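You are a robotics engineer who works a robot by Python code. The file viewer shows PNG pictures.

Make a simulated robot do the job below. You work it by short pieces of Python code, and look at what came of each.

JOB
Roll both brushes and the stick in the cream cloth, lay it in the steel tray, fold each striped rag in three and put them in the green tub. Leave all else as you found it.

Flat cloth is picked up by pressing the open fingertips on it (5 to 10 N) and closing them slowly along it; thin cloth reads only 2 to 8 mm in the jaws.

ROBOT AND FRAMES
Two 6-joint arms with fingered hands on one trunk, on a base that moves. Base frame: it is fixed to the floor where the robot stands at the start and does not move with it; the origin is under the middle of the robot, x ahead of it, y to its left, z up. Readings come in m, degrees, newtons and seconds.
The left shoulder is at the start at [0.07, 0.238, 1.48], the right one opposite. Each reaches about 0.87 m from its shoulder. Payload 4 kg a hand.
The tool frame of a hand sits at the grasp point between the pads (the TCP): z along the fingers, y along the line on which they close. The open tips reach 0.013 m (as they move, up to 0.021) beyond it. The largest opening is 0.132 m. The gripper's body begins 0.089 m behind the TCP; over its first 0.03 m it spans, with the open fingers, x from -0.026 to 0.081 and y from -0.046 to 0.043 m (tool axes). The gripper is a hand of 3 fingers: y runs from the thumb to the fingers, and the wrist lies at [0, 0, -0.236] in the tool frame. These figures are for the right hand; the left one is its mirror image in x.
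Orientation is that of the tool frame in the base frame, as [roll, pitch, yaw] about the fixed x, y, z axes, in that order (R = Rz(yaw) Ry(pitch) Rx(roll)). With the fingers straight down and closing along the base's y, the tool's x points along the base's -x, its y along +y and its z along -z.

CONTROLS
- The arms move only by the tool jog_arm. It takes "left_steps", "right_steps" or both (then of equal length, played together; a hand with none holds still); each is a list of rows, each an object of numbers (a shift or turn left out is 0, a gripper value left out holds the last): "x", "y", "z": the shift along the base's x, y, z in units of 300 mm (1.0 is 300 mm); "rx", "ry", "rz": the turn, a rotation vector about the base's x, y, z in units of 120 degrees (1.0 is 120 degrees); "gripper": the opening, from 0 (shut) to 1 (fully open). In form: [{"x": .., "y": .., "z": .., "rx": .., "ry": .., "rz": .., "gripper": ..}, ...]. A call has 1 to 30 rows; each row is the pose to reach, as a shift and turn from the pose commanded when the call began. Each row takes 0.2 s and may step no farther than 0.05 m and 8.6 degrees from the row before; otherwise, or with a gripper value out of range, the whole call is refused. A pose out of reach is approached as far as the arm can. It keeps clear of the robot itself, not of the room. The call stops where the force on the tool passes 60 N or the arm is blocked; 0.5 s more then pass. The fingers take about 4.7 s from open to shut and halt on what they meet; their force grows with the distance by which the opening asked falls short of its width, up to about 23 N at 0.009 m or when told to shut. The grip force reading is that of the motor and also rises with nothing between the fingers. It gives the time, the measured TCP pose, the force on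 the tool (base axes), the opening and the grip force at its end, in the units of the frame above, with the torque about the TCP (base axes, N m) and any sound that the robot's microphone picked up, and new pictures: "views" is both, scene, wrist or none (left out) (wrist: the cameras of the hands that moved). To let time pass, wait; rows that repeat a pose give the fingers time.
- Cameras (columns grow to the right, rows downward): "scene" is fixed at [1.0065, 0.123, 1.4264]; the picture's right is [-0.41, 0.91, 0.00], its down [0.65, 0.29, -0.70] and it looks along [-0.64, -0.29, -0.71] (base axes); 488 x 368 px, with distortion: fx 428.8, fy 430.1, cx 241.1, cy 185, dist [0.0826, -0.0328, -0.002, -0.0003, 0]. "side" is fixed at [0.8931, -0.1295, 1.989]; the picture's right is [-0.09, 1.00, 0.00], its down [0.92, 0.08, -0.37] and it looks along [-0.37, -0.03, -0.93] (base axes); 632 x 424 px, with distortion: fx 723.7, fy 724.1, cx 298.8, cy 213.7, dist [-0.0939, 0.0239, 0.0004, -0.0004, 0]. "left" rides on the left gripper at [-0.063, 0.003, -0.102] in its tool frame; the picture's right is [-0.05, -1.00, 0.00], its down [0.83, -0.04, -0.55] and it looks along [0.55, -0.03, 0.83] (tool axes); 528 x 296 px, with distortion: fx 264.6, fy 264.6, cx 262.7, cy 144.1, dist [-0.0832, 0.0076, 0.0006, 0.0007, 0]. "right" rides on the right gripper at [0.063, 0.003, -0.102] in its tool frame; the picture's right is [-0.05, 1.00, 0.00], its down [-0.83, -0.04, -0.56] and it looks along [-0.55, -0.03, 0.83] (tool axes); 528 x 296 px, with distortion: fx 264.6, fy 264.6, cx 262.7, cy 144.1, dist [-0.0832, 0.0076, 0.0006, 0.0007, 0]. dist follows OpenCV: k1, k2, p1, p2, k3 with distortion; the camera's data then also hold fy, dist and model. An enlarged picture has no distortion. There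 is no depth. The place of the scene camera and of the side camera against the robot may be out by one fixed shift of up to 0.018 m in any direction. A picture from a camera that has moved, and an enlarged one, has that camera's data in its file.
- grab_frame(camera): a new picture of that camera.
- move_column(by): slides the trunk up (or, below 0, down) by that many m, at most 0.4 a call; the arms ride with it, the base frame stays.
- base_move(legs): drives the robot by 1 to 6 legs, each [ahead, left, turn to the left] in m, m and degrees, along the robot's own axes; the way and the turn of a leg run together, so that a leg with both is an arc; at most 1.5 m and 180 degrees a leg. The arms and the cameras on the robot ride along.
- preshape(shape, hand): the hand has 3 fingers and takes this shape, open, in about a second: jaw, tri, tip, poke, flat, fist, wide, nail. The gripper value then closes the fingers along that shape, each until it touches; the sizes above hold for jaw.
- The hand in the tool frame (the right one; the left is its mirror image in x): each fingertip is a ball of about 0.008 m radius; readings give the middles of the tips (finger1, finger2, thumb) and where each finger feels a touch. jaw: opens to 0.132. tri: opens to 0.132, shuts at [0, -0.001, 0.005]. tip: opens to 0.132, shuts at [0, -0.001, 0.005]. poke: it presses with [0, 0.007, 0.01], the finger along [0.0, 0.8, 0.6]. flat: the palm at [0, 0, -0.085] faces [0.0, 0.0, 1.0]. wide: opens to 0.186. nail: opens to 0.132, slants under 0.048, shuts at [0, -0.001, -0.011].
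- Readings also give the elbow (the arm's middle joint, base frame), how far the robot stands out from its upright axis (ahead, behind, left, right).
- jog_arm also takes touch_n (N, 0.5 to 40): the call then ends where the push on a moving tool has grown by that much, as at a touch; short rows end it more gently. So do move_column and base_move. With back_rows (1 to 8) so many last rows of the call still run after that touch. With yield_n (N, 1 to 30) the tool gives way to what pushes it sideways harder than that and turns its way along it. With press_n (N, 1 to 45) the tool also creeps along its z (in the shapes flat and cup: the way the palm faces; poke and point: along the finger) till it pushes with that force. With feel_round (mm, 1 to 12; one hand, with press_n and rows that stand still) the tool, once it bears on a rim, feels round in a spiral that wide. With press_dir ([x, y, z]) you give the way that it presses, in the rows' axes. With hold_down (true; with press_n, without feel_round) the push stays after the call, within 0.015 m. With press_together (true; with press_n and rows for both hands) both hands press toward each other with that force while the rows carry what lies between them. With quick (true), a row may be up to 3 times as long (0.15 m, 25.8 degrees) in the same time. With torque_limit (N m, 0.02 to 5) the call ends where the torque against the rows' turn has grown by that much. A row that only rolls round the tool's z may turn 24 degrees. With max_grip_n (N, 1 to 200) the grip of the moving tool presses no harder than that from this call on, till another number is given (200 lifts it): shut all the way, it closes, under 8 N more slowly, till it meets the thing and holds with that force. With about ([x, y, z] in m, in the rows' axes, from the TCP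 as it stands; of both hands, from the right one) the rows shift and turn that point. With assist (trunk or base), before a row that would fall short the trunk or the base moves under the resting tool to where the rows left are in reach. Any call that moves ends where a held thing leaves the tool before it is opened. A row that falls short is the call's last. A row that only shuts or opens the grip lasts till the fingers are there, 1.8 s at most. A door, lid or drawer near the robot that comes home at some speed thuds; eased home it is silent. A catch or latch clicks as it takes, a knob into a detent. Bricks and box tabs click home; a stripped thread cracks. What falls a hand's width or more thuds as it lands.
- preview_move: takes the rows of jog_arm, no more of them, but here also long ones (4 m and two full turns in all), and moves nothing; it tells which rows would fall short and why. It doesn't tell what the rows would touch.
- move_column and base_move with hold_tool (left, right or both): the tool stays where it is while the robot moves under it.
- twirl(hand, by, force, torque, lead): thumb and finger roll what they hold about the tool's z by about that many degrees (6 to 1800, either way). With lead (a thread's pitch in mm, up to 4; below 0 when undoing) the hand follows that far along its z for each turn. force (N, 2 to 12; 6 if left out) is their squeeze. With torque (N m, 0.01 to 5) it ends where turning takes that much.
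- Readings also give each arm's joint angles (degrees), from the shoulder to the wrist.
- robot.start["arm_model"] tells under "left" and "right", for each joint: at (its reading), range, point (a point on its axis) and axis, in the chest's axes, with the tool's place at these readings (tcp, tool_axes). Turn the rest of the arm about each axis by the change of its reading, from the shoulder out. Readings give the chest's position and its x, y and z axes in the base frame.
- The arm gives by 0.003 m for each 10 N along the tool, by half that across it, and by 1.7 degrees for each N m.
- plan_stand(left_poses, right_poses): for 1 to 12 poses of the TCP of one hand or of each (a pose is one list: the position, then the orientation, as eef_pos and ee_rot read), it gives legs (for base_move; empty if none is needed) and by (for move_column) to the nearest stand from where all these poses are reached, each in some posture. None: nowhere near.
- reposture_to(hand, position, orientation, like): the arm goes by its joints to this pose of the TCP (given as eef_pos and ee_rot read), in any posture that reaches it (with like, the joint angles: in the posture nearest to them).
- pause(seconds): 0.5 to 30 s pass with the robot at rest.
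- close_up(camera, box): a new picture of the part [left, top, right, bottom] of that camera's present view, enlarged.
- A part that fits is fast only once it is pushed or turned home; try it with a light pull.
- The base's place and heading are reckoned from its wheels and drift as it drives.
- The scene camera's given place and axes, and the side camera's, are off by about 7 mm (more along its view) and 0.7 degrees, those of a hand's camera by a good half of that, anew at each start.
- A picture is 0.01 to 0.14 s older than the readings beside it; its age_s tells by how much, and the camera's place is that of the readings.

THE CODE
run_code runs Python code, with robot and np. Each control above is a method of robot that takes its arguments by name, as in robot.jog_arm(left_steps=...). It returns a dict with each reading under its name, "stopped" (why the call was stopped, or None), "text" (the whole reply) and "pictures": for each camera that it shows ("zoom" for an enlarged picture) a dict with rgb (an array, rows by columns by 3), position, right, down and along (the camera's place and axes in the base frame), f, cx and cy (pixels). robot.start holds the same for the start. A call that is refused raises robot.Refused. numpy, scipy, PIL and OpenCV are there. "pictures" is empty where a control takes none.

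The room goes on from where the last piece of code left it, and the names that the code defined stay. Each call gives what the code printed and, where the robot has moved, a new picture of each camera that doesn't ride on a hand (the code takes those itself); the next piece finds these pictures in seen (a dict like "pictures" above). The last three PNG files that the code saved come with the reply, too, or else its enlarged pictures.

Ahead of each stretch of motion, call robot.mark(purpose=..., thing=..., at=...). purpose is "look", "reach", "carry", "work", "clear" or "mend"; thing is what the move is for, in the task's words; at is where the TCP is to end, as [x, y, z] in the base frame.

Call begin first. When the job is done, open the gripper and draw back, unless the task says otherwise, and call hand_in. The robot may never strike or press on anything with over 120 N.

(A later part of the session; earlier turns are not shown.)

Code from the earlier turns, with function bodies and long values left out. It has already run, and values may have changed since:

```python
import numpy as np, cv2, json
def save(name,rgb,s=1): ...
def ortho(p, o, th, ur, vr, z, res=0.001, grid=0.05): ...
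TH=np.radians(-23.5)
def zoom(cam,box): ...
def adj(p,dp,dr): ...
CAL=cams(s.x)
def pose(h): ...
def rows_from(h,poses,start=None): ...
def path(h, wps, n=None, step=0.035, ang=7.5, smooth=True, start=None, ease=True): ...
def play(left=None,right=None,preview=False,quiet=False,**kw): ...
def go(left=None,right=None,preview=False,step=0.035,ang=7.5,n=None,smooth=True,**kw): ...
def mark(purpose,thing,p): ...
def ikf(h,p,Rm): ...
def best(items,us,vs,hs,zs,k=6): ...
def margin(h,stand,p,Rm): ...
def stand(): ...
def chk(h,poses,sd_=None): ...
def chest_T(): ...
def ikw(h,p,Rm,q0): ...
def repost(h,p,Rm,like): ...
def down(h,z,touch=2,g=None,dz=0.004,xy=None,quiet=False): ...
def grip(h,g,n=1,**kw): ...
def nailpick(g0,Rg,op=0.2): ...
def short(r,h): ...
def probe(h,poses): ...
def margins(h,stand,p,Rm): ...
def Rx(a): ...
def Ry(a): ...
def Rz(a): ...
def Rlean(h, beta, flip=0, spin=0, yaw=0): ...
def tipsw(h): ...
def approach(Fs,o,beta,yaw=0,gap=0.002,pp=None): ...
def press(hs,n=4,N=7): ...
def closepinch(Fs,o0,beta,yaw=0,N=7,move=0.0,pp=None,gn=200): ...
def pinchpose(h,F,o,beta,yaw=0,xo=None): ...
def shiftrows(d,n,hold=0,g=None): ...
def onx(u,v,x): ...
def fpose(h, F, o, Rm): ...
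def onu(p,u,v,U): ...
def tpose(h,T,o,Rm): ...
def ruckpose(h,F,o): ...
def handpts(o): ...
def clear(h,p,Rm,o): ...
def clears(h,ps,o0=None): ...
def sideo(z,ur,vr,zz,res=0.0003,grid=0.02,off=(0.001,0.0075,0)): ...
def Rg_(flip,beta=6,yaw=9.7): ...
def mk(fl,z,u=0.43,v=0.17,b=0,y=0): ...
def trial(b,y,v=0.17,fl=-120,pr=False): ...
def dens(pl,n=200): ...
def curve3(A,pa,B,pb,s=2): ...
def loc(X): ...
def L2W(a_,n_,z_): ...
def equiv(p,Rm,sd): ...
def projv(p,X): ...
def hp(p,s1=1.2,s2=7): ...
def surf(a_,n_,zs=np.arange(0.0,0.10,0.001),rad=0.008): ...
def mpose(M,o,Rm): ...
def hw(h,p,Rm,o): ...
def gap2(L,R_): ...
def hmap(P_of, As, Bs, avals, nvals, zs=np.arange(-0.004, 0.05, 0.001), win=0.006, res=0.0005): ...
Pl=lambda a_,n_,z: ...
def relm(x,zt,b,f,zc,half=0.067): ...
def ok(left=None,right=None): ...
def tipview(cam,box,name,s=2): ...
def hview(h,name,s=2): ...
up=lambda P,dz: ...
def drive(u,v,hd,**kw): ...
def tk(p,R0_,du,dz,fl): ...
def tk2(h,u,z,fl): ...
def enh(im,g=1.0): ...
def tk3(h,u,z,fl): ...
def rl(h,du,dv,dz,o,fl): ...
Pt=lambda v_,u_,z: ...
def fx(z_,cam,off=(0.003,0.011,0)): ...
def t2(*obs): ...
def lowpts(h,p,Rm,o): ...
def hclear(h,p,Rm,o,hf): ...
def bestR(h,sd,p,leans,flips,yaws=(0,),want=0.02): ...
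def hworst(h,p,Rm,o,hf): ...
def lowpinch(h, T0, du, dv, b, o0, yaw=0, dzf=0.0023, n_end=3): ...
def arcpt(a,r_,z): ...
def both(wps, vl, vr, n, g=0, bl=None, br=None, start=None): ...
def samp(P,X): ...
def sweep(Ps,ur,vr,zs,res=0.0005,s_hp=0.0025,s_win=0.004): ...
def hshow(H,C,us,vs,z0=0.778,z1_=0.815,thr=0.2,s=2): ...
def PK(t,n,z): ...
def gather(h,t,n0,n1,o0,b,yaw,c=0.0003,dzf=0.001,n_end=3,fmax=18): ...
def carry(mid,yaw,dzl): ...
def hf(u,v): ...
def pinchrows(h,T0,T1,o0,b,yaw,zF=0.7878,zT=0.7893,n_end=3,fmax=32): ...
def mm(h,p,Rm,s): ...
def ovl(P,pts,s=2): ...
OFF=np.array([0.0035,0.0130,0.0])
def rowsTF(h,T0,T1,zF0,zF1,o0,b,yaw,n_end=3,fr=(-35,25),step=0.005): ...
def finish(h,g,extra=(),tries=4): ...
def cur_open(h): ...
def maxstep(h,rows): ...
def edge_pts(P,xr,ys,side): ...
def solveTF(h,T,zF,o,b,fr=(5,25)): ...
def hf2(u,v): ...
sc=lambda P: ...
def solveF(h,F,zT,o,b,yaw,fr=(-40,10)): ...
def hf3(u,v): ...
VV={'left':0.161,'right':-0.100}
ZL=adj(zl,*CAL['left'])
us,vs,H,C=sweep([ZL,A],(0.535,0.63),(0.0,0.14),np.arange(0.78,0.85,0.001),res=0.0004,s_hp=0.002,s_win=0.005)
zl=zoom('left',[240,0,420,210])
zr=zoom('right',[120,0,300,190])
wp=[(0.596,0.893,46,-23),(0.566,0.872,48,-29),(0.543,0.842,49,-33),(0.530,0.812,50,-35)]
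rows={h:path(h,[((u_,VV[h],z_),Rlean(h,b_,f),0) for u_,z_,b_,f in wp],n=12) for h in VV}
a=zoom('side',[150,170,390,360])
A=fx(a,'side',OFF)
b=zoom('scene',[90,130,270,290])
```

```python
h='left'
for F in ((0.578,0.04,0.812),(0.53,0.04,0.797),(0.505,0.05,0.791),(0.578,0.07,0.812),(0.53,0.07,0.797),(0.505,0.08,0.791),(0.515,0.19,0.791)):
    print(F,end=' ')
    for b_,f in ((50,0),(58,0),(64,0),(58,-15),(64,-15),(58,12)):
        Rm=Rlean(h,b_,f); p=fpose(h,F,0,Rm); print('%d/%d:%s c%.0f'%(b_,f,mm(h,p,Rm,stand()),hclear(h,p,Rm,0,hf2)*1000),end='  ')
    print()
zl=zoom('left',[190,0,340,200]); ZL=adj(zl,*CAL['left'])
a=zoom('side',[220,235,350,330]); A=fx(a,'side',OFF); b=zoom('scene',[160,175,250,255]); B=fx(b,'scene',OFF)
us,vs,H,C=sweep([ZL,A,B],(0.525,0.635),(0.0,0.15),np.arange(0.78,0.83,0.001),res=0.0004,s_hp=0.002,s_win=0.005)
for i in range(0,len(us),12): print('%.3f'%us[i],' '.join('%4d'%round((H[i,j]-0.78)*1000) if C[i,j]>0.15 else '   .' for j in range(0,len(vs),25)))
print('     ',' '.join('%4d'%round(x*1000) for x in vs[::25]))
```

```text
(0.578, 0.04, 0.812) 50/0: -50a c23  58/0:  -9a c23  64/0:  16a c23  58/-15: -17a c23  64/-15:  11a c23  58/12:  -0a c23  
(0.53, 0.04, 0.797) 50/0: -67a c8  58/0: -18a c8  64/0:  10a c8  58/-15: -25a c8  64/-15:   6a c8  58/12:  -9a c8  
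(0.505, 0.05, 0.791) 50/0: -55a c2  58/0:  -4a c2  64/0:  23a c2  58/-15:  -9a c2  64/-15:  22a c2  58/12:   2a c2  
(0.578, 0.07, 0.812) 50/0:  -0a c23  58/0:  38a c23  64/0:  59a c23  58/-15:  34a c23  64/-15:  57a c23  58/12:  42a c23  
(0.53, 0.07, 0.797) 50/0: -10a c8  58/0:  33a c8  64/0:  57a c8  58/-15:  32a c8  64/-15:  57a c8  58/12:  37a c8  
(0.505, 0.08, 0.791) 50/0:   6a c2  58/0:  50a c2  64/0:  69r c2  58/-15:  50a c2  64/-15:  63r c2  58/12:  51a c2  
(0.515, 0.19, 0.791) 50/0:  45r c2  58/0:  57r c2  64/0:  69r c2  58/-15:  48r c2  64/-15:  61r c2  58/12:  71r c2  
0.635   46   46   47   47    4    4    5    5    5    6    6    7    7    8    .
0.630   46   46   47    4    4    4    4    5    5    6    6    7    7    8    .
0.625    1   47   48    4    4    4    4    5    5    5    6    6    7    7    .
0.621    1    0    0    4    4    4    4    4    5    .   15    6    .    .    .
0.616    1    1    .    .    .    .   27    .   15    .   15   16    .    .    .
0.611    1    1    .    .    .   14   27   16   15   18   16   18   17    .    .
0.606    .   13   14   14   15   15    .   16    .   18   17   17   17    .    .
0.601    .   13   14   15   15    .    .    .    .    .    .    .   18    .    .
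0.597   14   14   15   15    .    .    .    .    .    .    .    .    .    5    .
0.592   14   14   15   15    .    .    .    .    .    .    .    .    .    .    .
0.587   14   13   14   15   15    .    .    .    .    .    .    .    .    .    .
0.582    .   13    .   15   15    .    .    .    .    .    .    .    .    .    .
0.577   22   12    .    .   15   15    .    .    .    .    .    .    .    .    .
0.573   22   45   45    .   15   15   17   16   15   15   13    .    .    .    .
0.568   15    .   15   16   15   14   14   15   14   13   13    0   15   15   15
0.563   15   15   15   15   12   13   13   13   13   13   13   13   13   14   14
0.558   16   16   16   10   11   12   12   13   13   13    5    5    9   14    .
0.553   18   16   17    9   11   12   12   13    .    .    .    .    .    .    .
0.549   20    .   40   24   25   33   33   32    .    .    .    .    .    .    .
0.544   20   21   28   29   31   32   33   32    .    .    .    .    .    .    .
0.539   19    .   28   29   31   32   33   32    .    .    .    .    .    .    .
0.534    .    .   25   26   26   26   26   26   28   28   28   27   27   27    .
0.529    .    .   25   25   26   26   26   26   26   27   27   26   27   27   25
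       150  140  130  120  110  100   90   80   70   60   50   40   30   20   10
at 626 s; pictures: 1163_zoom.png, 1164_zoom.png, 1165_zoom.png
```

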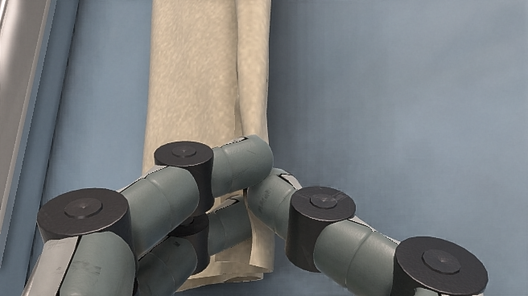

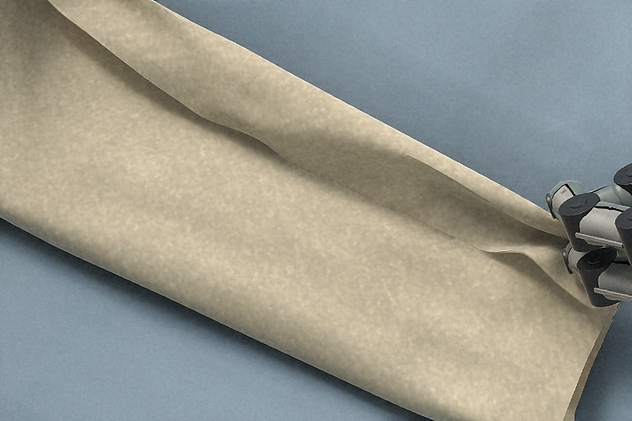

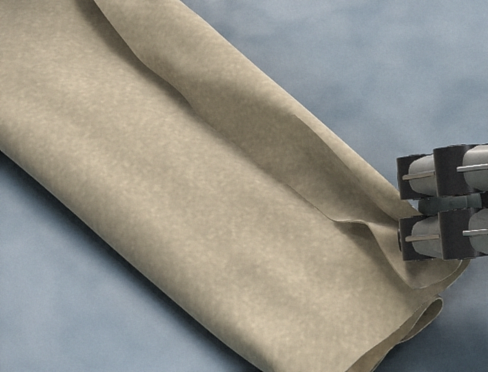

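```python
h='left'
R1=Rlean(h,50,-30)
Ls=path(h,[((0.531,0.162,0.801),R1,0)],n=3); Rs=path('right',[((0.528,-0.1005,0.801),Rlean('right',50,-33),0)],n=3)
T=Ls[-1][0]-tpose(h,np.zeros(3),0,R1); print(T)
for i,o in enumerate((0.005,0.010,0.015,0.020)):
    Ls.append((tpose(h,T+[-0.003*(i+1),0.001*i,0.0003*i],o,R1),R1,0.02/.132))
Ls+=path(h,[(Ls[-1][0]+[-0.012,0.012,0.006],R1,0.02/.132),(Ls[-1][0]+[-0.010,0.030,0.030],Rlean(h,50,-20),0.02/.132)],n=5,start=Ls[-1][:2])
Rs+=[Rs[-1]]*(len(Ls)-len(Rs))
print([round(hclear(h,y[0],y[1],min(0.02,max(0,0.005*(i-2))),hf2),4) for i,y in enumerate(Ls)],maxstep(h,Ls),chk(h,Ls),hclear('right',*Rs[-1][:2],0,hf2)); assert ok(Ls,Rs)
mark('clear','cream cloth',Ls[-1][0])
r=play(left=Ls,right=Rs)
cl8=hview('left','l.png')
a=zoom('side',[150,170,390,360]); save('a.png',a['rgb'],2); A=fx(a,'side',OFF)
b=zoom('scene',[110,130,290,290]); save('b.png',b['rgb'],2); B=fx(b,'scene',OFF)
```

```text
[0.52449135 0.15893582 0.79427332]
[np.float64(0.0112), np.float64(0.0068), np.float64(0.0035), np.float64(0.0035), np.float64(0.0038), np.float64(0.0041), np.float64(0.0044), np.float64(0.0078), np.float64(0.0143), np.float64(0.0232), np.float64(0.0317), np.float64(0.0372)] (0.0109, 3.46) (0.022, 'ring', 11) 0.0031419004861283906
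left uvz [0.5176 0.1943 0.8366] z [ 0.21 -0.76 -0.61] y [ 0.94 -0.01  0.34] open 0.0201 gf 0.0 F [1.8 0.7 3. ] q [-31.3, 34.8, 0.0, 124.7, 76.8, -62.3, -4.0]
right uvz [ 0.528  -0.1006  0.801 ] z [ 0.35  0.77 -0.54] y [ 0.84 -0.    0.54] open 0.0 gf 16.1 F [-1.3 -1.5  0.7] q [-34.1, 26.0, 0.0, 118.1, 77.5, -54.7, -26.3]
t 628.8 stopped None chest [0.207 0.042 1.256] base [0.2089, -0.0491, -23.3]
  | left joints allow a turn about the tool's z of: [160.0, -170.0]
  | right joints allow a turn about the tool's z of: [190.0, -140.0]
at 629 s; pictures: scene, side, l.png, a.png, b.png
```

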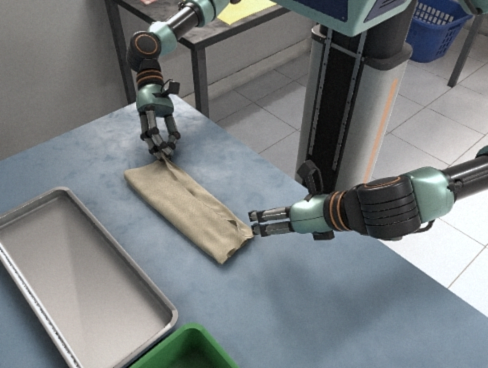

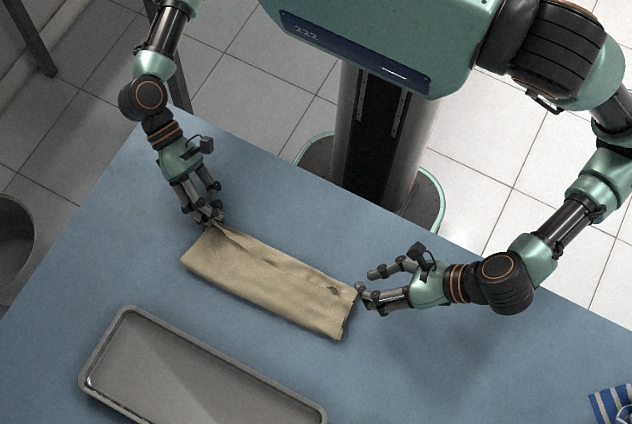

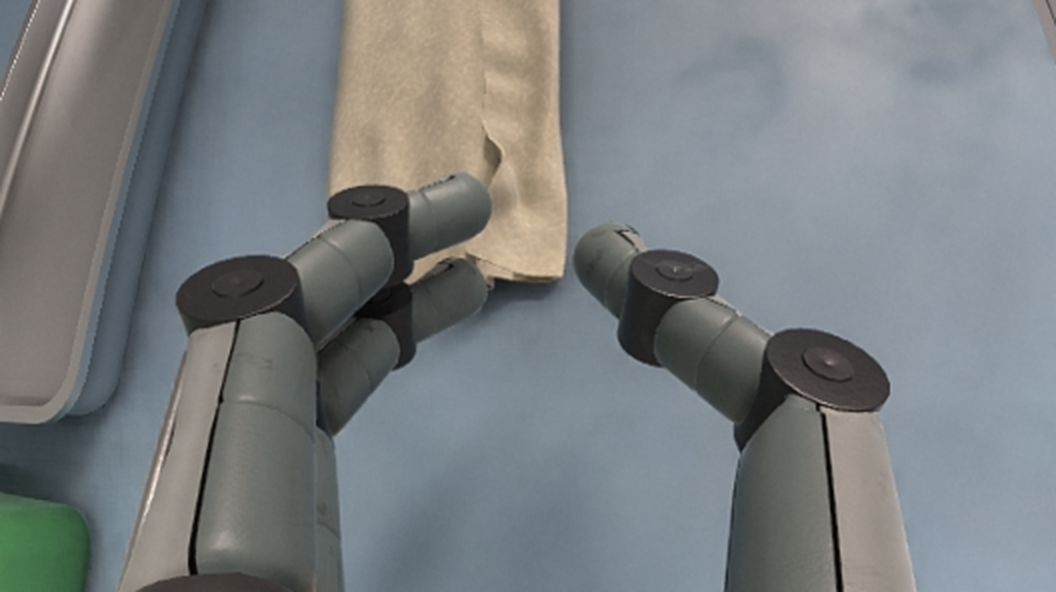

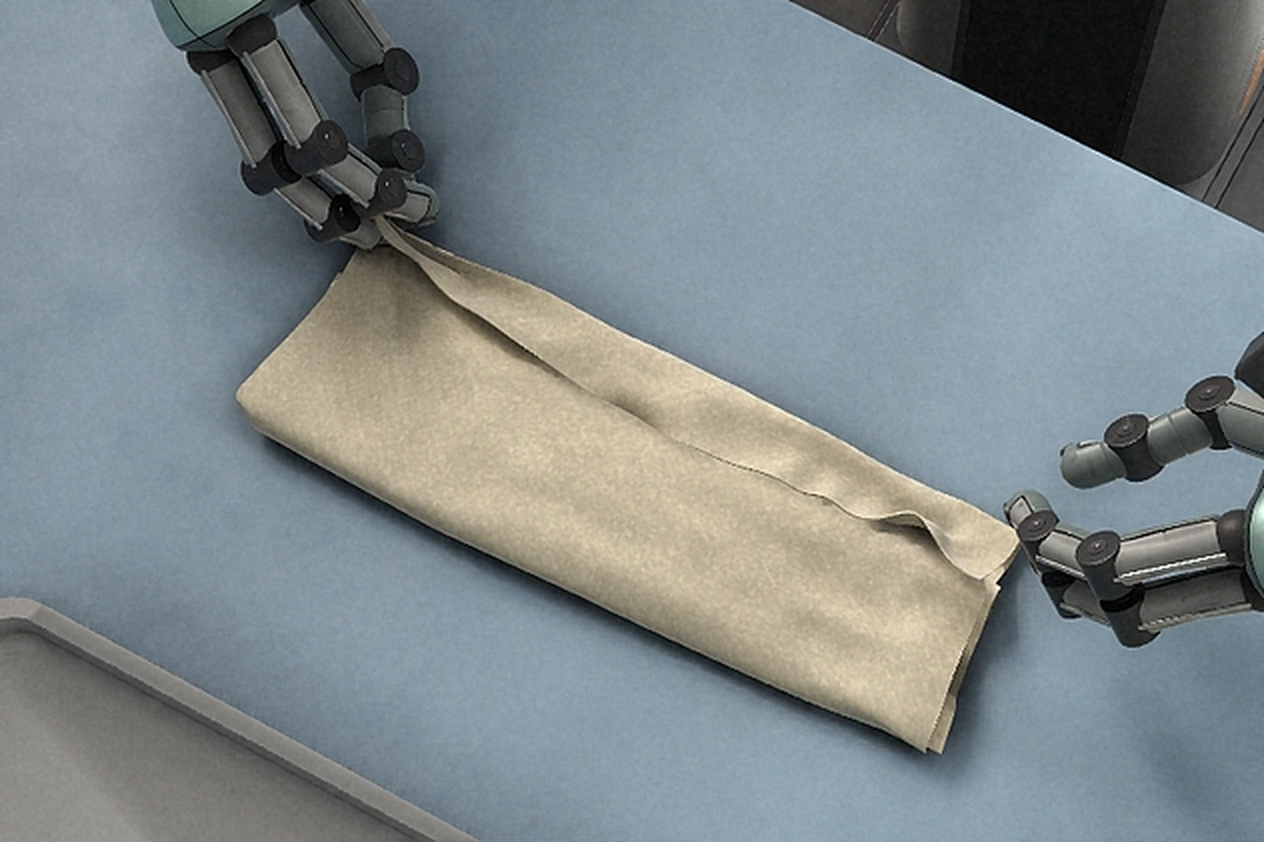

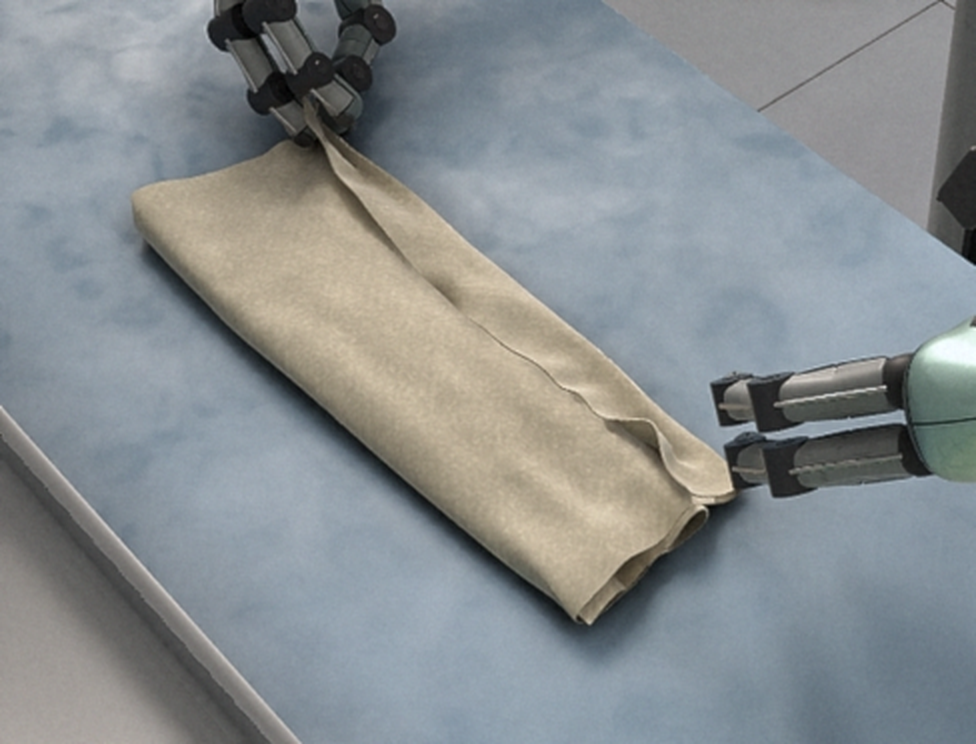

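```python
zl=zoom('left',[205,30,305,150]); save('zl.png',enh(zl['rgb']),2); ZL=adj(zl,*CAL['left'])
a=zoom('side',[305,270,365,310]); save('a.png',a['rgb'],1.5); A=fx(a,'side',OFF)
b=zoom('scene',[210,205,265,245]); save('b.png',b['rgb'],2); B=fx(b,'scene',OFF)
```

```text
at 629 s; pictures: zl.png, a.png, b.png
```

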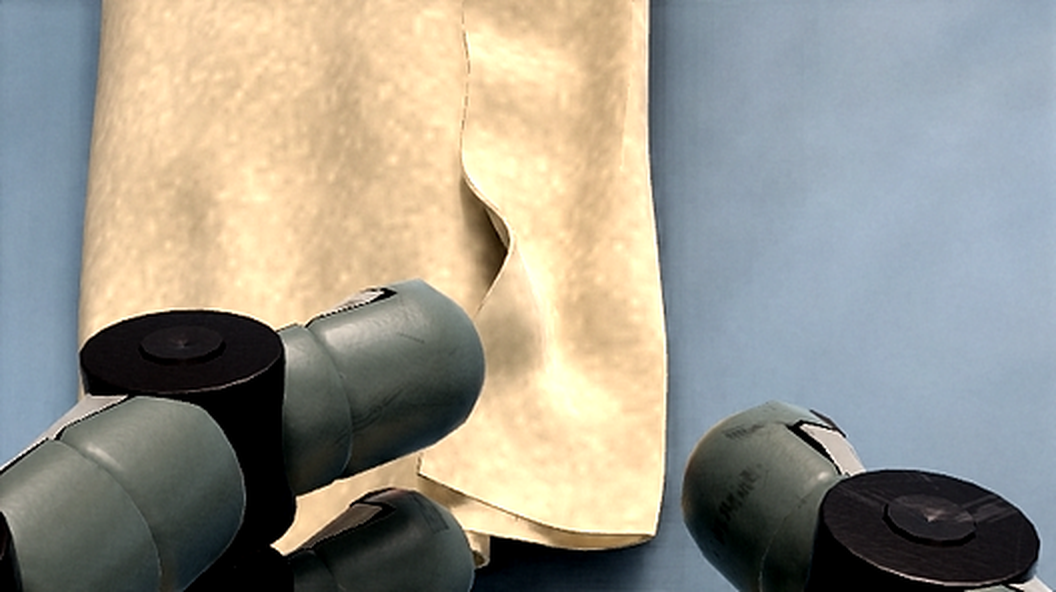

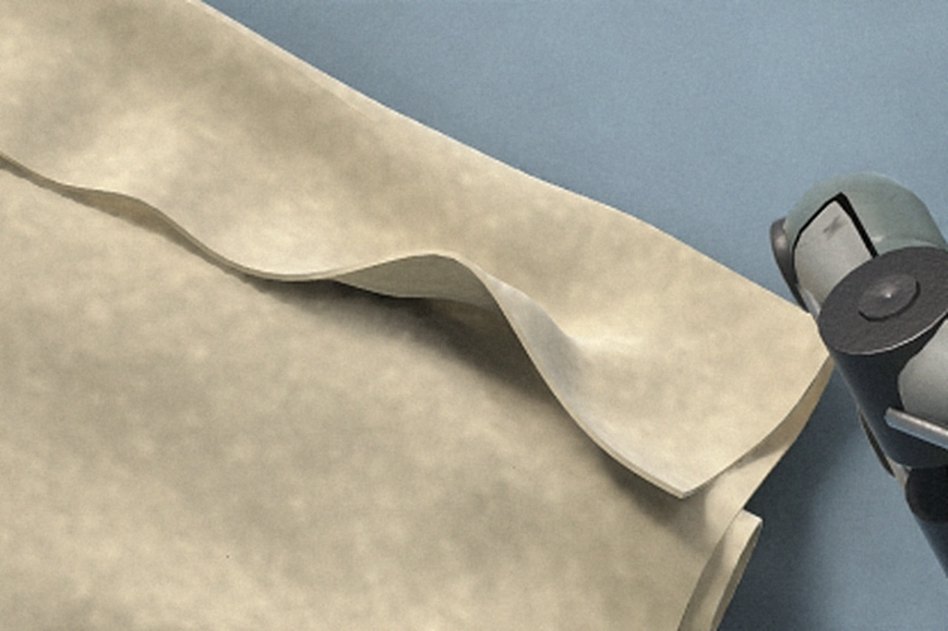

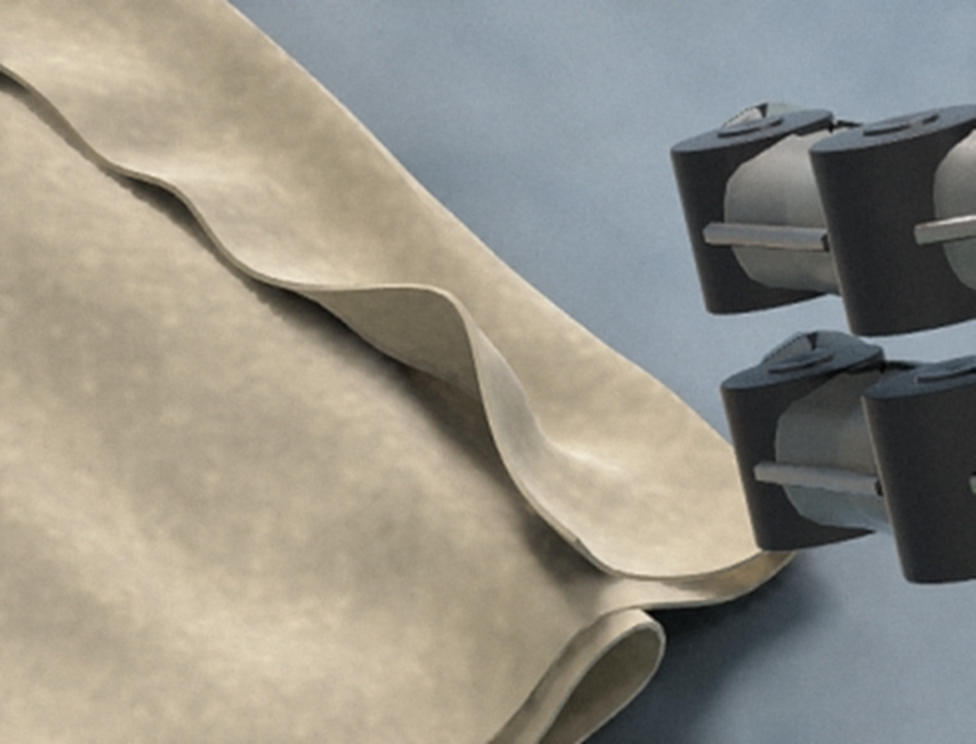

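```python
k=2/1.5
print('arch',t2((ZL,511,240),(B,448,292)),t2((ZL,511,240),(A,450*k,254*k)))
print('corner',t2((ZL,419,477),(B,578,540)),t2((ZL,419,477),(A,685*k,497*k)))
print('mountain end',t2((ZL,655,540),(B,795,555)),'N end',t2((ZL,489,560),(B,660,630)),t2((A,760*k,522*k),(B,655,620)))
print(curve3(ZL,[(463,165),(480,192),(503,218),(511,240),(503,270),(485,305)],B,[(260,275),(320,288),(380,286),(430,287),(455,300),(475,350),(490,420),(520,490),(578,540)]).round(4))
```

```text
arch (array([0.5388, 0.1399, 0.7955]), array([0.0013, 0.0013])) (array([0.539 , 0.1417, 0.7982]), array([0.0019, 0.0019]))
corner (array([0.5508, 0.1737, 0.7948]), array([0.0009, 0.0009])) (array([0.551 , 0.1757, 0.7969]), array([0.0022, 0.0022]))
mountain end (array([0.5231, 0.1774, 0.7718]), array([0.0009, 0.0009])) N end (array([0.5455, 0.1812, 0.7814]), array([0.0002, 0.0002])) (array([0.5493, 0.1853, 0.7905]), array([0.0005, 0.0005]))
[[0.5494 0.1218 0.7902 0.0007]
 [0.547  0.1253 0.7891 0.    ]
 [0.5427 0.1309 0.7899 0.    ]
 [0.5401 0.1366 0.7929 0.    ]
 [0.5399 0.1432 0.7961 0.    ]
 [0.5422 0.1484 0.7963 0.0001]]
at 629 s; pictures: none, as the robot has not moved
```

```python
h='left'; o=0.02
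Rm=Rlean(h,56,2)
P=lambda F,R_=Rm: fpose(h,F,o,R_)
Ls=path(h,[(P((0.556,0.165,0.822),Rlean(h,54,-5)),Rlean(h,54,-5),o/.132),(P((0.559,0.146,0.808)),Rm,o/.132)],n=6)
Ls+=[(P(F),Rm,o/.132) for F in [(0.556,0.144,0.7995),(0.548,0.143,0.7965),(0.540,0.143,0.7935),(0.532,0.143,0.792),(0.524,0.143,0.7915)]]
print([round(hclear(h,y[0],y[1],o,hf2),4) for y in Ls],maxstep(h,Ls),chk(h,Ls)); assert ok(Ls)
mark('work','cream cloth (open the hem)',Ls[-1][0])
r=play(left=Ls)
zl=zoom('left',[185,50,345,220]); save('zl.png',enh(zl['rgb']),2)
a=zoom('side',[250,230,380,330]); save('a.png',a['rgb'],1.5)
b=zoom('scene',[180,180,280,260]); save('b.png',b['rgb'],2)
```

```text
[np.float64(0.037), np.float64(0.0374), np.float64(0.0347), np.float64(0.0305), np.float64(0.0236), np.float64(0.0185), np.float64(0.01), np.float64(0.007), np.float64(0.004), np.float64(0.0025), np.float64(0.002)] (0.0118, 4.54) (0.025, 'ring', 0)
left uvz [0.5071 0.1405 0.8055] z [-0.01 -0.83 -0.56] y [ 1.    0.01 -0.03] open 0.0201 gf 0.0 F [1.5 1.  3.3] q [-20.8, 14.7, 0.0, 113.3, 69.9, -86.9, 6.1]
right uvz [ 0.5281 -0.1009  0.801 ] z [ 0.35  0.77 -0.54] y [ 0.84 -0.    0.54] open 0.0 gf 15.9 F [-1.4 -1.6  0.7] q [-34.1, 26.0, 0.0, 118.1, 77.5, -54.7, -26.3]
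t 631.5 stopped None chest [0.208 0.041 1.256] base [0.2089, -0.0491, -23.3]
  | left joints allow a turn about the tool's z of: [170.0, -160.0]
at 631 s; pictures: scene, side, zl.png, a.png, b.png
```

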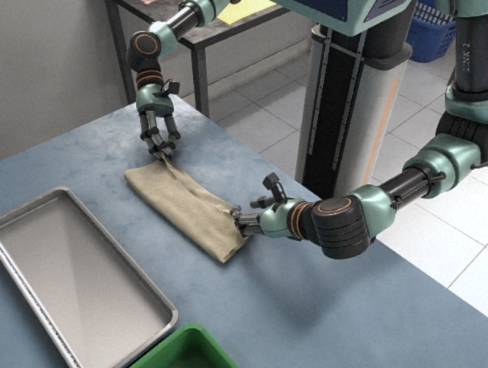

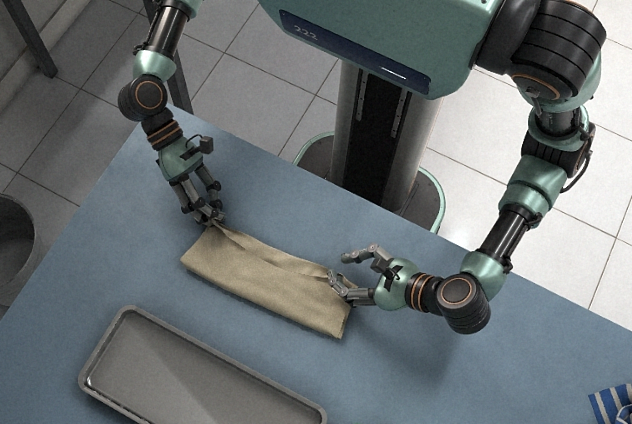

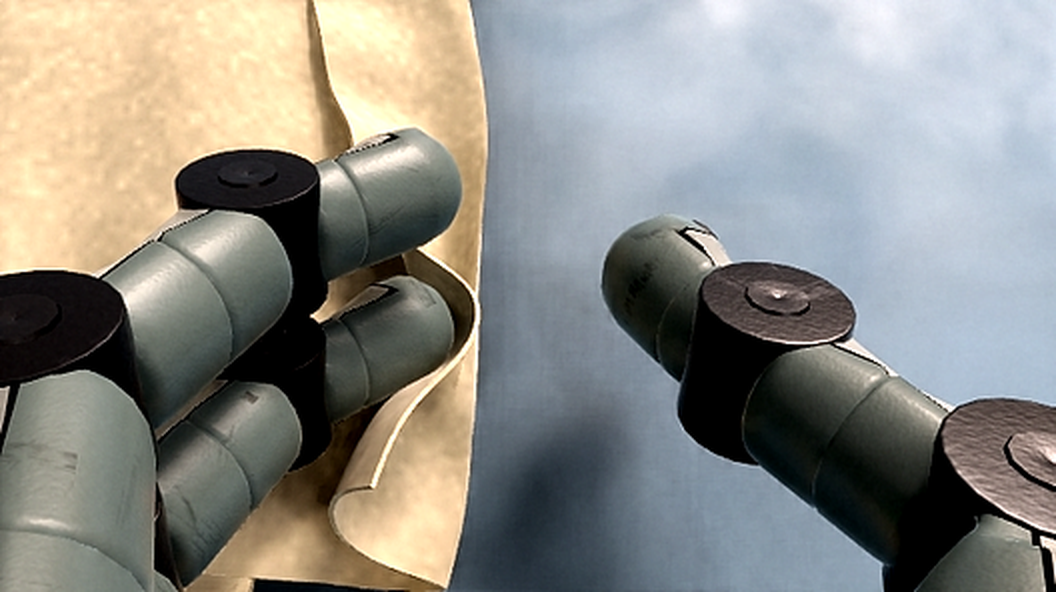

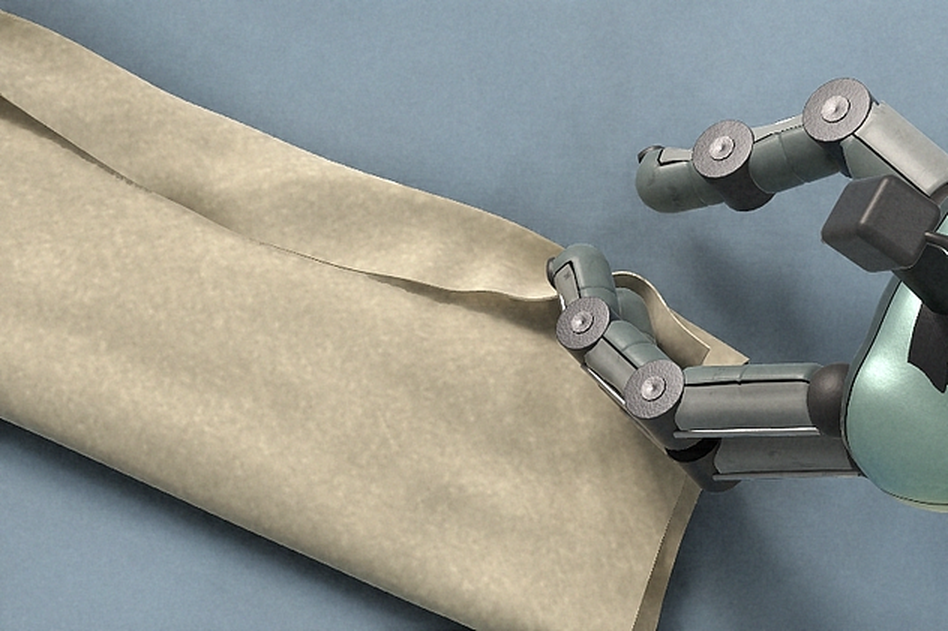

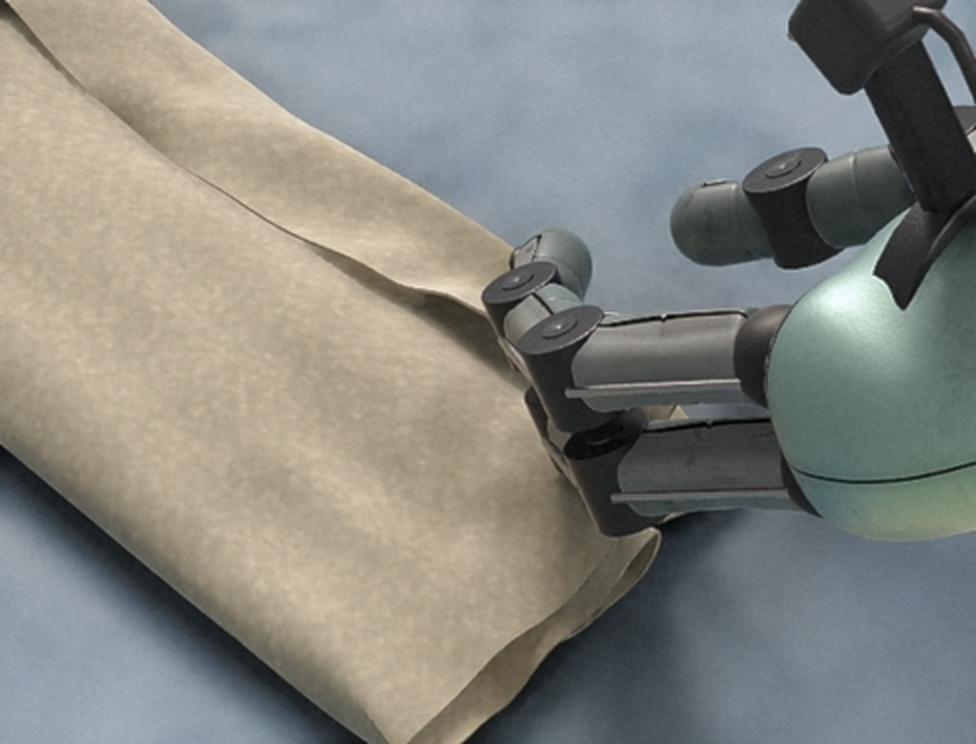

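```python
h='left'; Ls=[]
for F,f,o in [((0.523,0.1435,0.7915),-2,0.015),((0.522,0.144,0.7915),-6,0.010),((0.521,0.144,0.7915),-10,0.005),((0.520,0.144,0.7915),-13,0.0),((0.520,0.144,0.7915),-13,0.0),((0.520,0.144,0.7915),-13,0.0),((0.520,0.144,0.792),-13,0.0),((0.519,0.145,0.797),-14,0.0),((0.516,0.146,0.804),-16,0.0)]:
    Rm=Rlean(h,56,f); p=fpose(h,F,max(o,0.002),Rm); Ls.append((p,Rm,o/.132)); print((p-tpose(h,np.zeros(3),max(o,0.002),Rm)).round(4),round(hclear(h,p,Rm,o,hf2),4))
print(maxstep(h,Ls),chk(h,Ls)); assert ok(Ls)
r=finish(h,Ls)
zl=zoom('left',[185,50,345,220]); save('zl.png',enh(zl['rgb']),2)
a=zoom('side',[250,230,380,330]); save('a.png',a['rgb'],1.5)
b=zoom('scene',[180,180,280,260]); save('b.png',b['rgb'],2)
```

```text
[0.4907 0.1376 0.8009] 0.002
[0.494  0.1381 0.7991] 0.002
[0.4975 0.1381 0.798 ] 0.002
[0.4991 0.1381 0.7975] 0.0018
[0.4991 0.1381 0.7975] 0.0018
[0.4991 0.1381 0.7975] 0.0018
[0.4991 0.1381 0.798 ] 0.0023
[0.498  0.1391 0.8026] 0.0073
[0.4948 0.1401 0.8089] 0.0142
(0.0075, 4.0) (0.042, 'ring', 8)
left uvz [0.5034 0.1433 0.8136] z [ 0.15 -0.83 -0.54] y [ 0.96 -0.    0.27] open 0.0 gf 16.2 F [1.8 0.8 3.2] q [-28.7, 17.8, 0.0, 119.1, 71.6, -74.1, -9.1]
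right uvz [ 0.5279 -0.1008  0.801 ] z [ 0.35  0.77 -0.54] y [ 0.84 -0.    0.54] open 0.0 gf 16.3 F [-1.4 -1.5  0.6] q [-34.1, 26.0, 0.0, 118.1, 77.5, -54.7, -26.3]
t 633.7 stopped None chest [0.207 0.041 1.256] base [0.2089, -0.0491, -23.3]
  | left joints allow a turn about the tool's z of: [160.0, -180.0]
at 634 s; pictures: scene, side, zl.png, a.png, b.png
```

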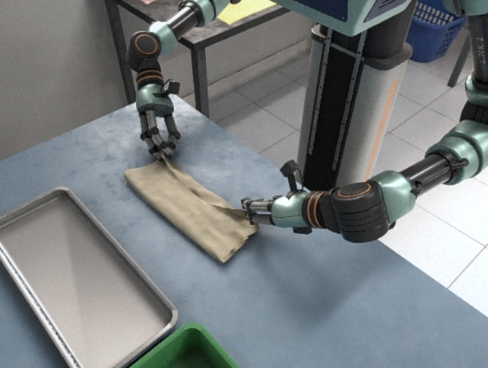

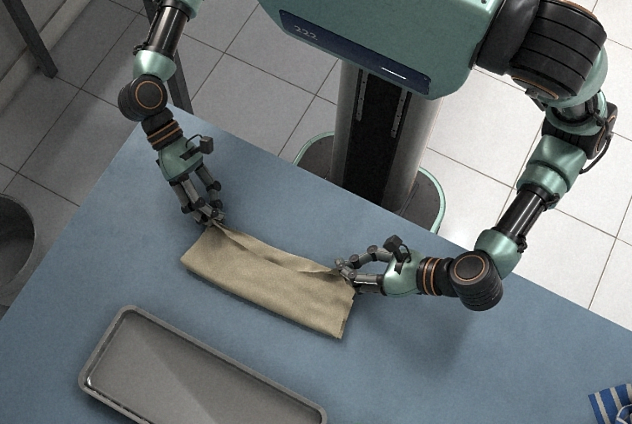

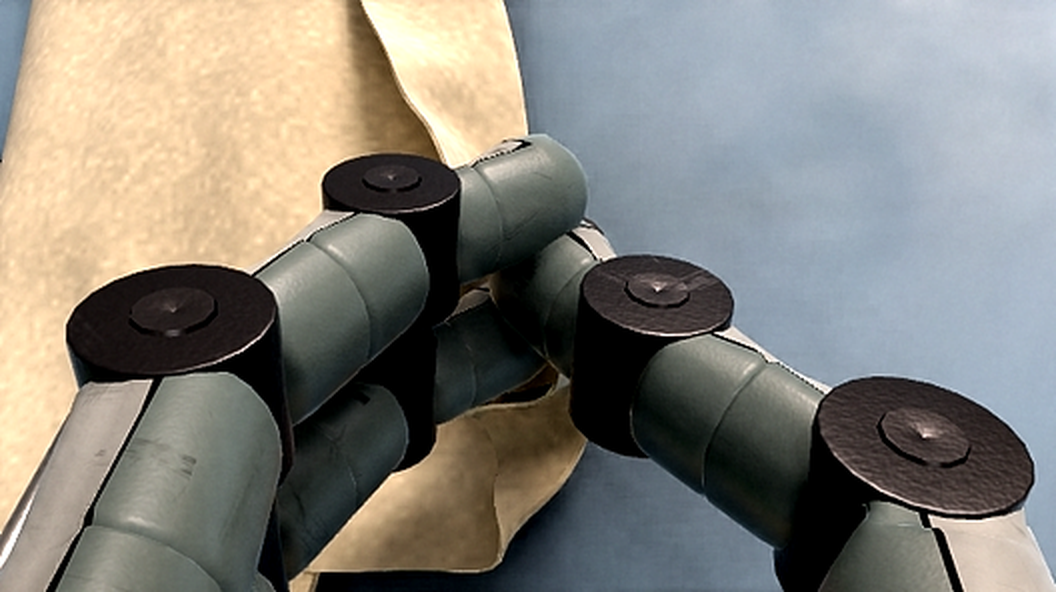

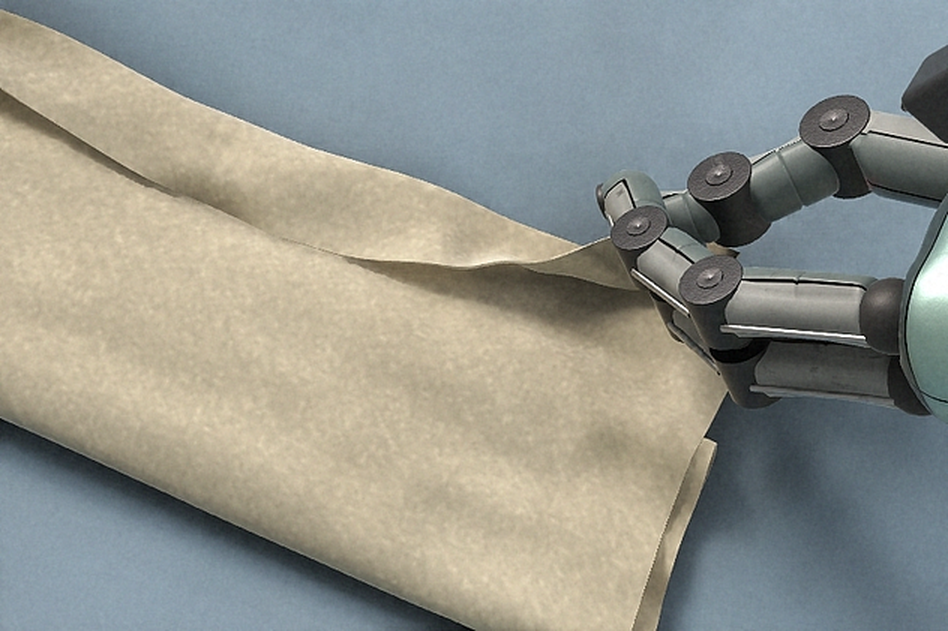

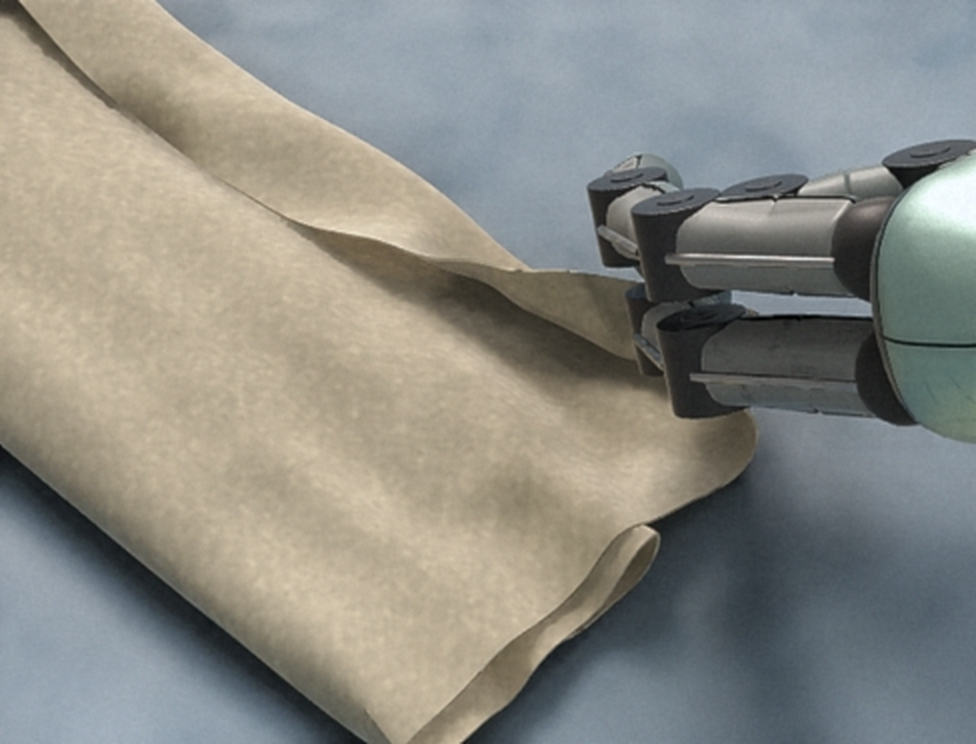

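```python
Ls=path('left',[((0.503,0.149,0.830),Rlean('left',56,-20),0),((0.496,0.154,0.832),Rlean('left',56,-24),0)],n=6)
Rs=path('right',[((0.529,-0.101,0.820),Rlean('right',52,-34),0),((0.525,-0.102,0.826),Rlean('right',53,-35),0)],n=6)
print(maxstep('left',Ls),chk('left',Ls),chk('right',Rs)); assert ok(Ls,Rs)
r=play(left=Ls,right=Rs)
a=zoom('side',[150,170,390,360]); save('a.png',a['rgb'],2); A=fx(a,'side',OFF)
b=zoom('scene',[110,130,290,290]); save('b.png',b['rgb'],2); B=fx(b,'scene',OFF)
```

```text
(0.006, 1.68) (0.03, 'ring', 5) (0.03, 'ring', 5)
left uvz [0.4958 0.1543 0.8319] z [ 0.22 -0.83 -0.51] y [ 0.91 -0.    0.4 ] open 0.0 gf 2.7 F [2.  0.7 3.2] q [-34.5, 24.3, 0.0, 123.5, 77.2, -64.3, -15.9]
right uvz [ 0.5255 -0.102   0.8264] z [ 0.34  0.8  -0.49] y [0.82 0.   0.57] open 0.0 gf 16.2 F [-1.7 -1.4  0.5] q [-35.3, 31.0, 0.0, 120.6, 83.9, -52.5, -27.8]
t 638.0 stopped None chest [0.207 0.041 1.256] base [0.2089, -0.0491, -23.3]
  | left joints allow a turn about the tool's z of: [150.0, -180.0]
  | right joints allow a turn about the tool's z of: [200.0, -140.0]
at 638 s; pictures: scene, side, a.png, b.png
```

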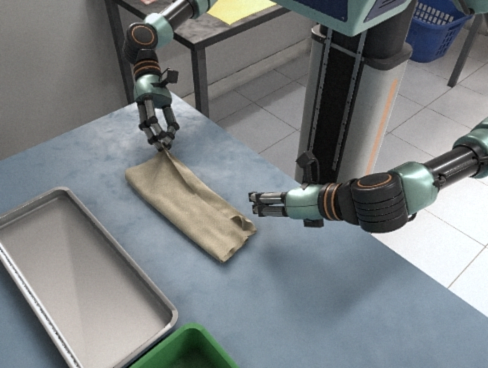

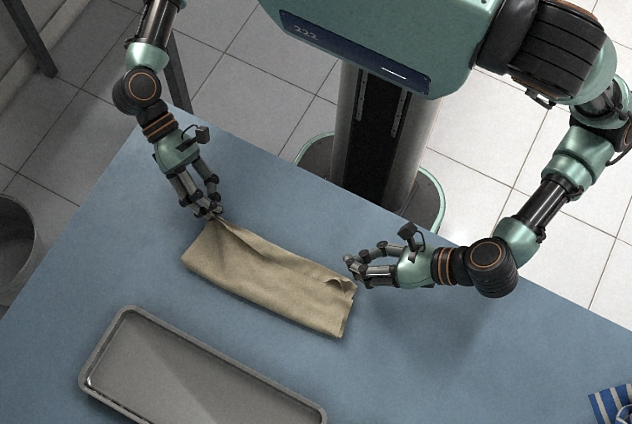

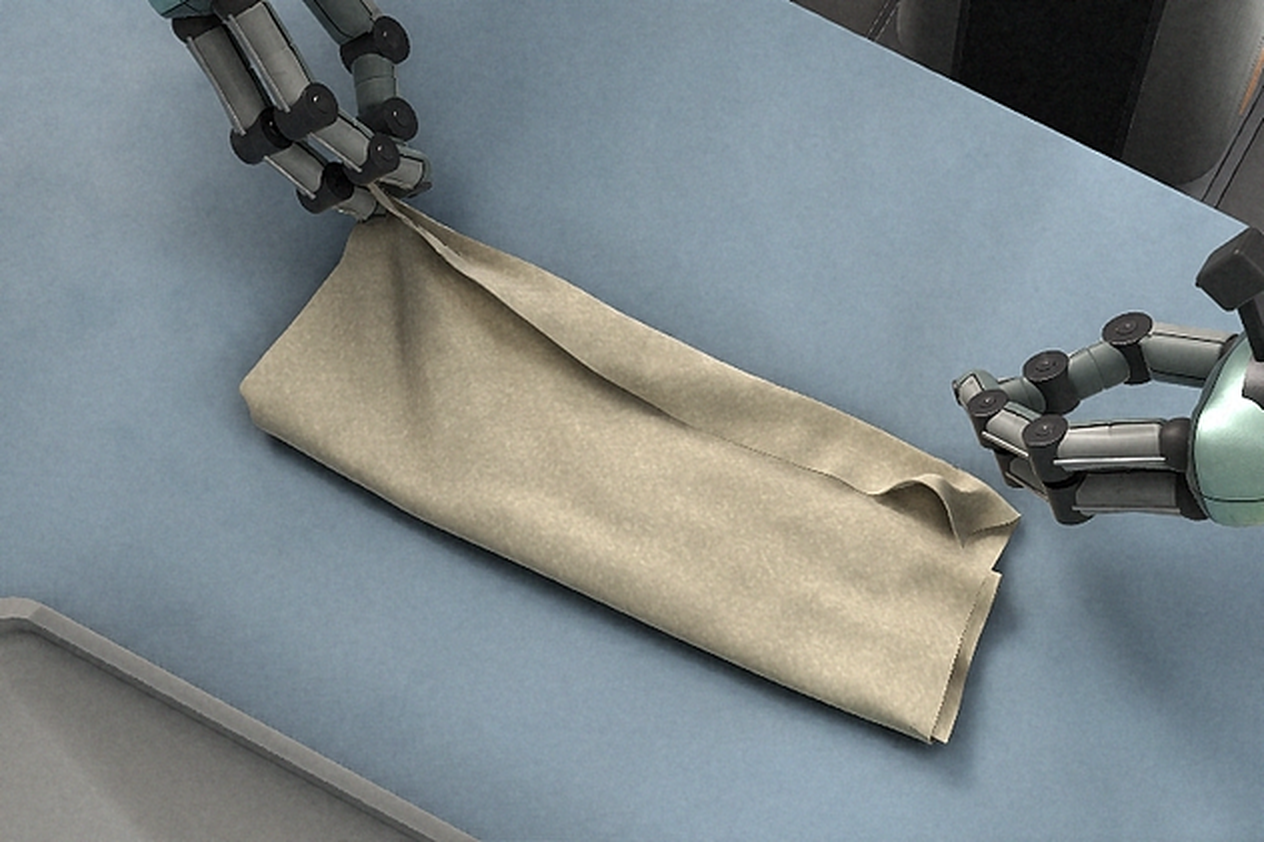

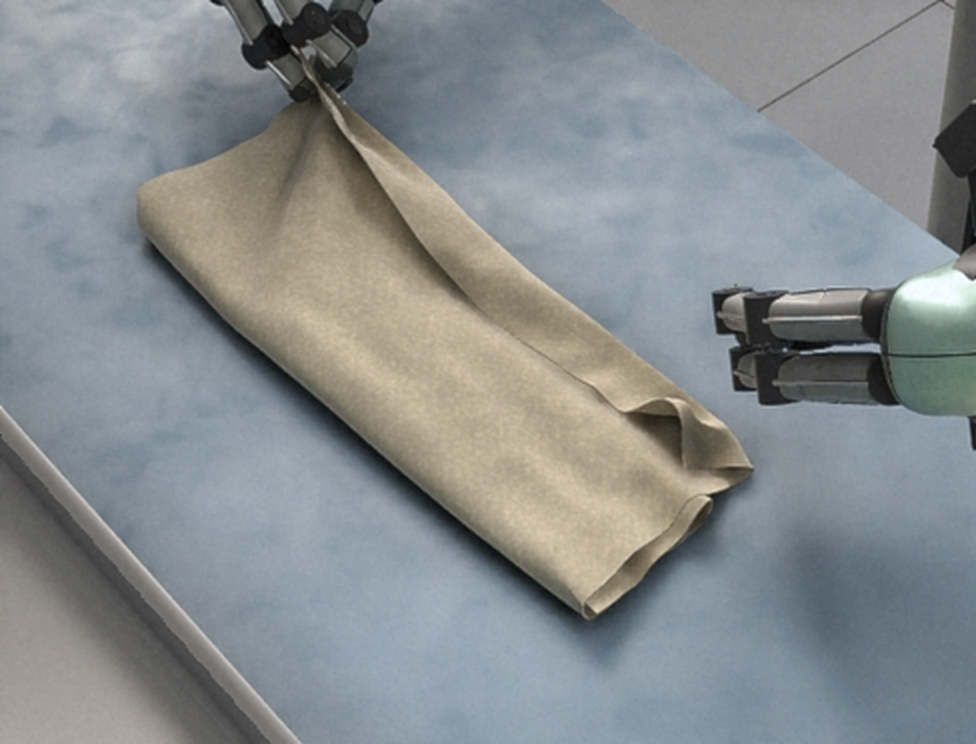

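```python
h='right'
R1=Rlean(h,50,-30)
Rs=path(h,[((0.524,-0.102,0.801),R1,0)],n=4)
T=Rs[-1][0]-tpose(h,np.zeros(3),0,R1); print(T)
for i,o in enumerate((0.005,0.010,0.015,0.020)):
    Rs.append((tpose(h,T+[-0.0035*(i+1),-0.002*i,0.0003*i],o,R1),R1,0.024/.132))
Rs+=path(h,[(Rs[-1][0]+[-0.012,-0.016,0.005],R1,0.03/.132),(Rs[-1][0]+[-0.002,-0.028,0.030],Rlean(h,48,-22),0.06/.132),((0.560,-0.112,0.862),Rlean(h,45,-14),0.06/.132),((0.602,-0.088,0.858),Rlean(h,43,-8),0.06/.132)],n=11,start=Rs[-1][:2])
Ls=path('left',[((0.545,0.160,0.858),Rlean('left',50,-16),0.06/.132),((0.590,0.162,0.858),Rlean('left',43,-8),0.06/.132)],n=len(Rs))
print([round(hclear(h,y[0],y[1],min(0.06,max(0,0.005*(i-3))),hf2),4) for i,y in enumerate(Rs)],maxstep(h,Rs),chk(h,Rs),chk('left',Ls)); assert ok(Ls,Rs)
mark('reach','cream cloth (ends of the roll)',Rs[-1][0])
r=play(left=Ls,right=Rs)
cl8=hview('left','l.png'); cr8=hview('right','r.png')
a=zoom('side',[150,170,390,360]); save('a.png',a['rgb'],2); A=fx(a,'side',OFF)
```

```text
[ 0.51749135 -0.09893582  0.79427332]
[np.float64(0.0235), np.float64(0.016), np.float64(0.0085), np.float64(0.0035), np.float64(0.0035), np.float64(0.0038), np.float64(0.0041), np.float64(0.0044), np.float64(0.0058), np.float64(0.0107), np.float64(0.0203), np.float64(0.0307), np.float64(0.0392), np.float64(0.047), np.float64(0.0542), np.float64(0.0581), np.float64(0.0589), np.float64(0.059), np.float64(0.0589)] (0.0161, 3.5) (0.015, 'ring', 11) (0.028, 'ring', 6)
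left uvz [0.59   0.1626 0.8578] z [ 0.1  -0.68 -0.72] y [ 0.99 -0.    0.14] open 0.0605 gf 0.0 F [1.1 0.9 2.5] q [-8.2, 13.2, 0.0, 120.1, 55.9, -95.1, 13.3]
right uvz [ 0.6027 -0.0874  0.8578] z [ 0.1   0.68 -0.72] y [0.99 0.   0.14] open 0.0592 gf 0.0 F [-1.5 -1.8  0.9] q [-6.5, 15.8, 0.0, 118.1, 58.1, -93.8, 13.9]
t 642.3 stopped None chest [0.209 0.042 1.256] base [0.2089, -0.0491, -23.3]
  | left joints allow a turn about the tool's z of: [180.0, -150.0]
  | right joints allow a turn about the tool's z of: [150.0, -180.0]
at 642 s; pictures: scene, side, l.png, r.png, a.png
```

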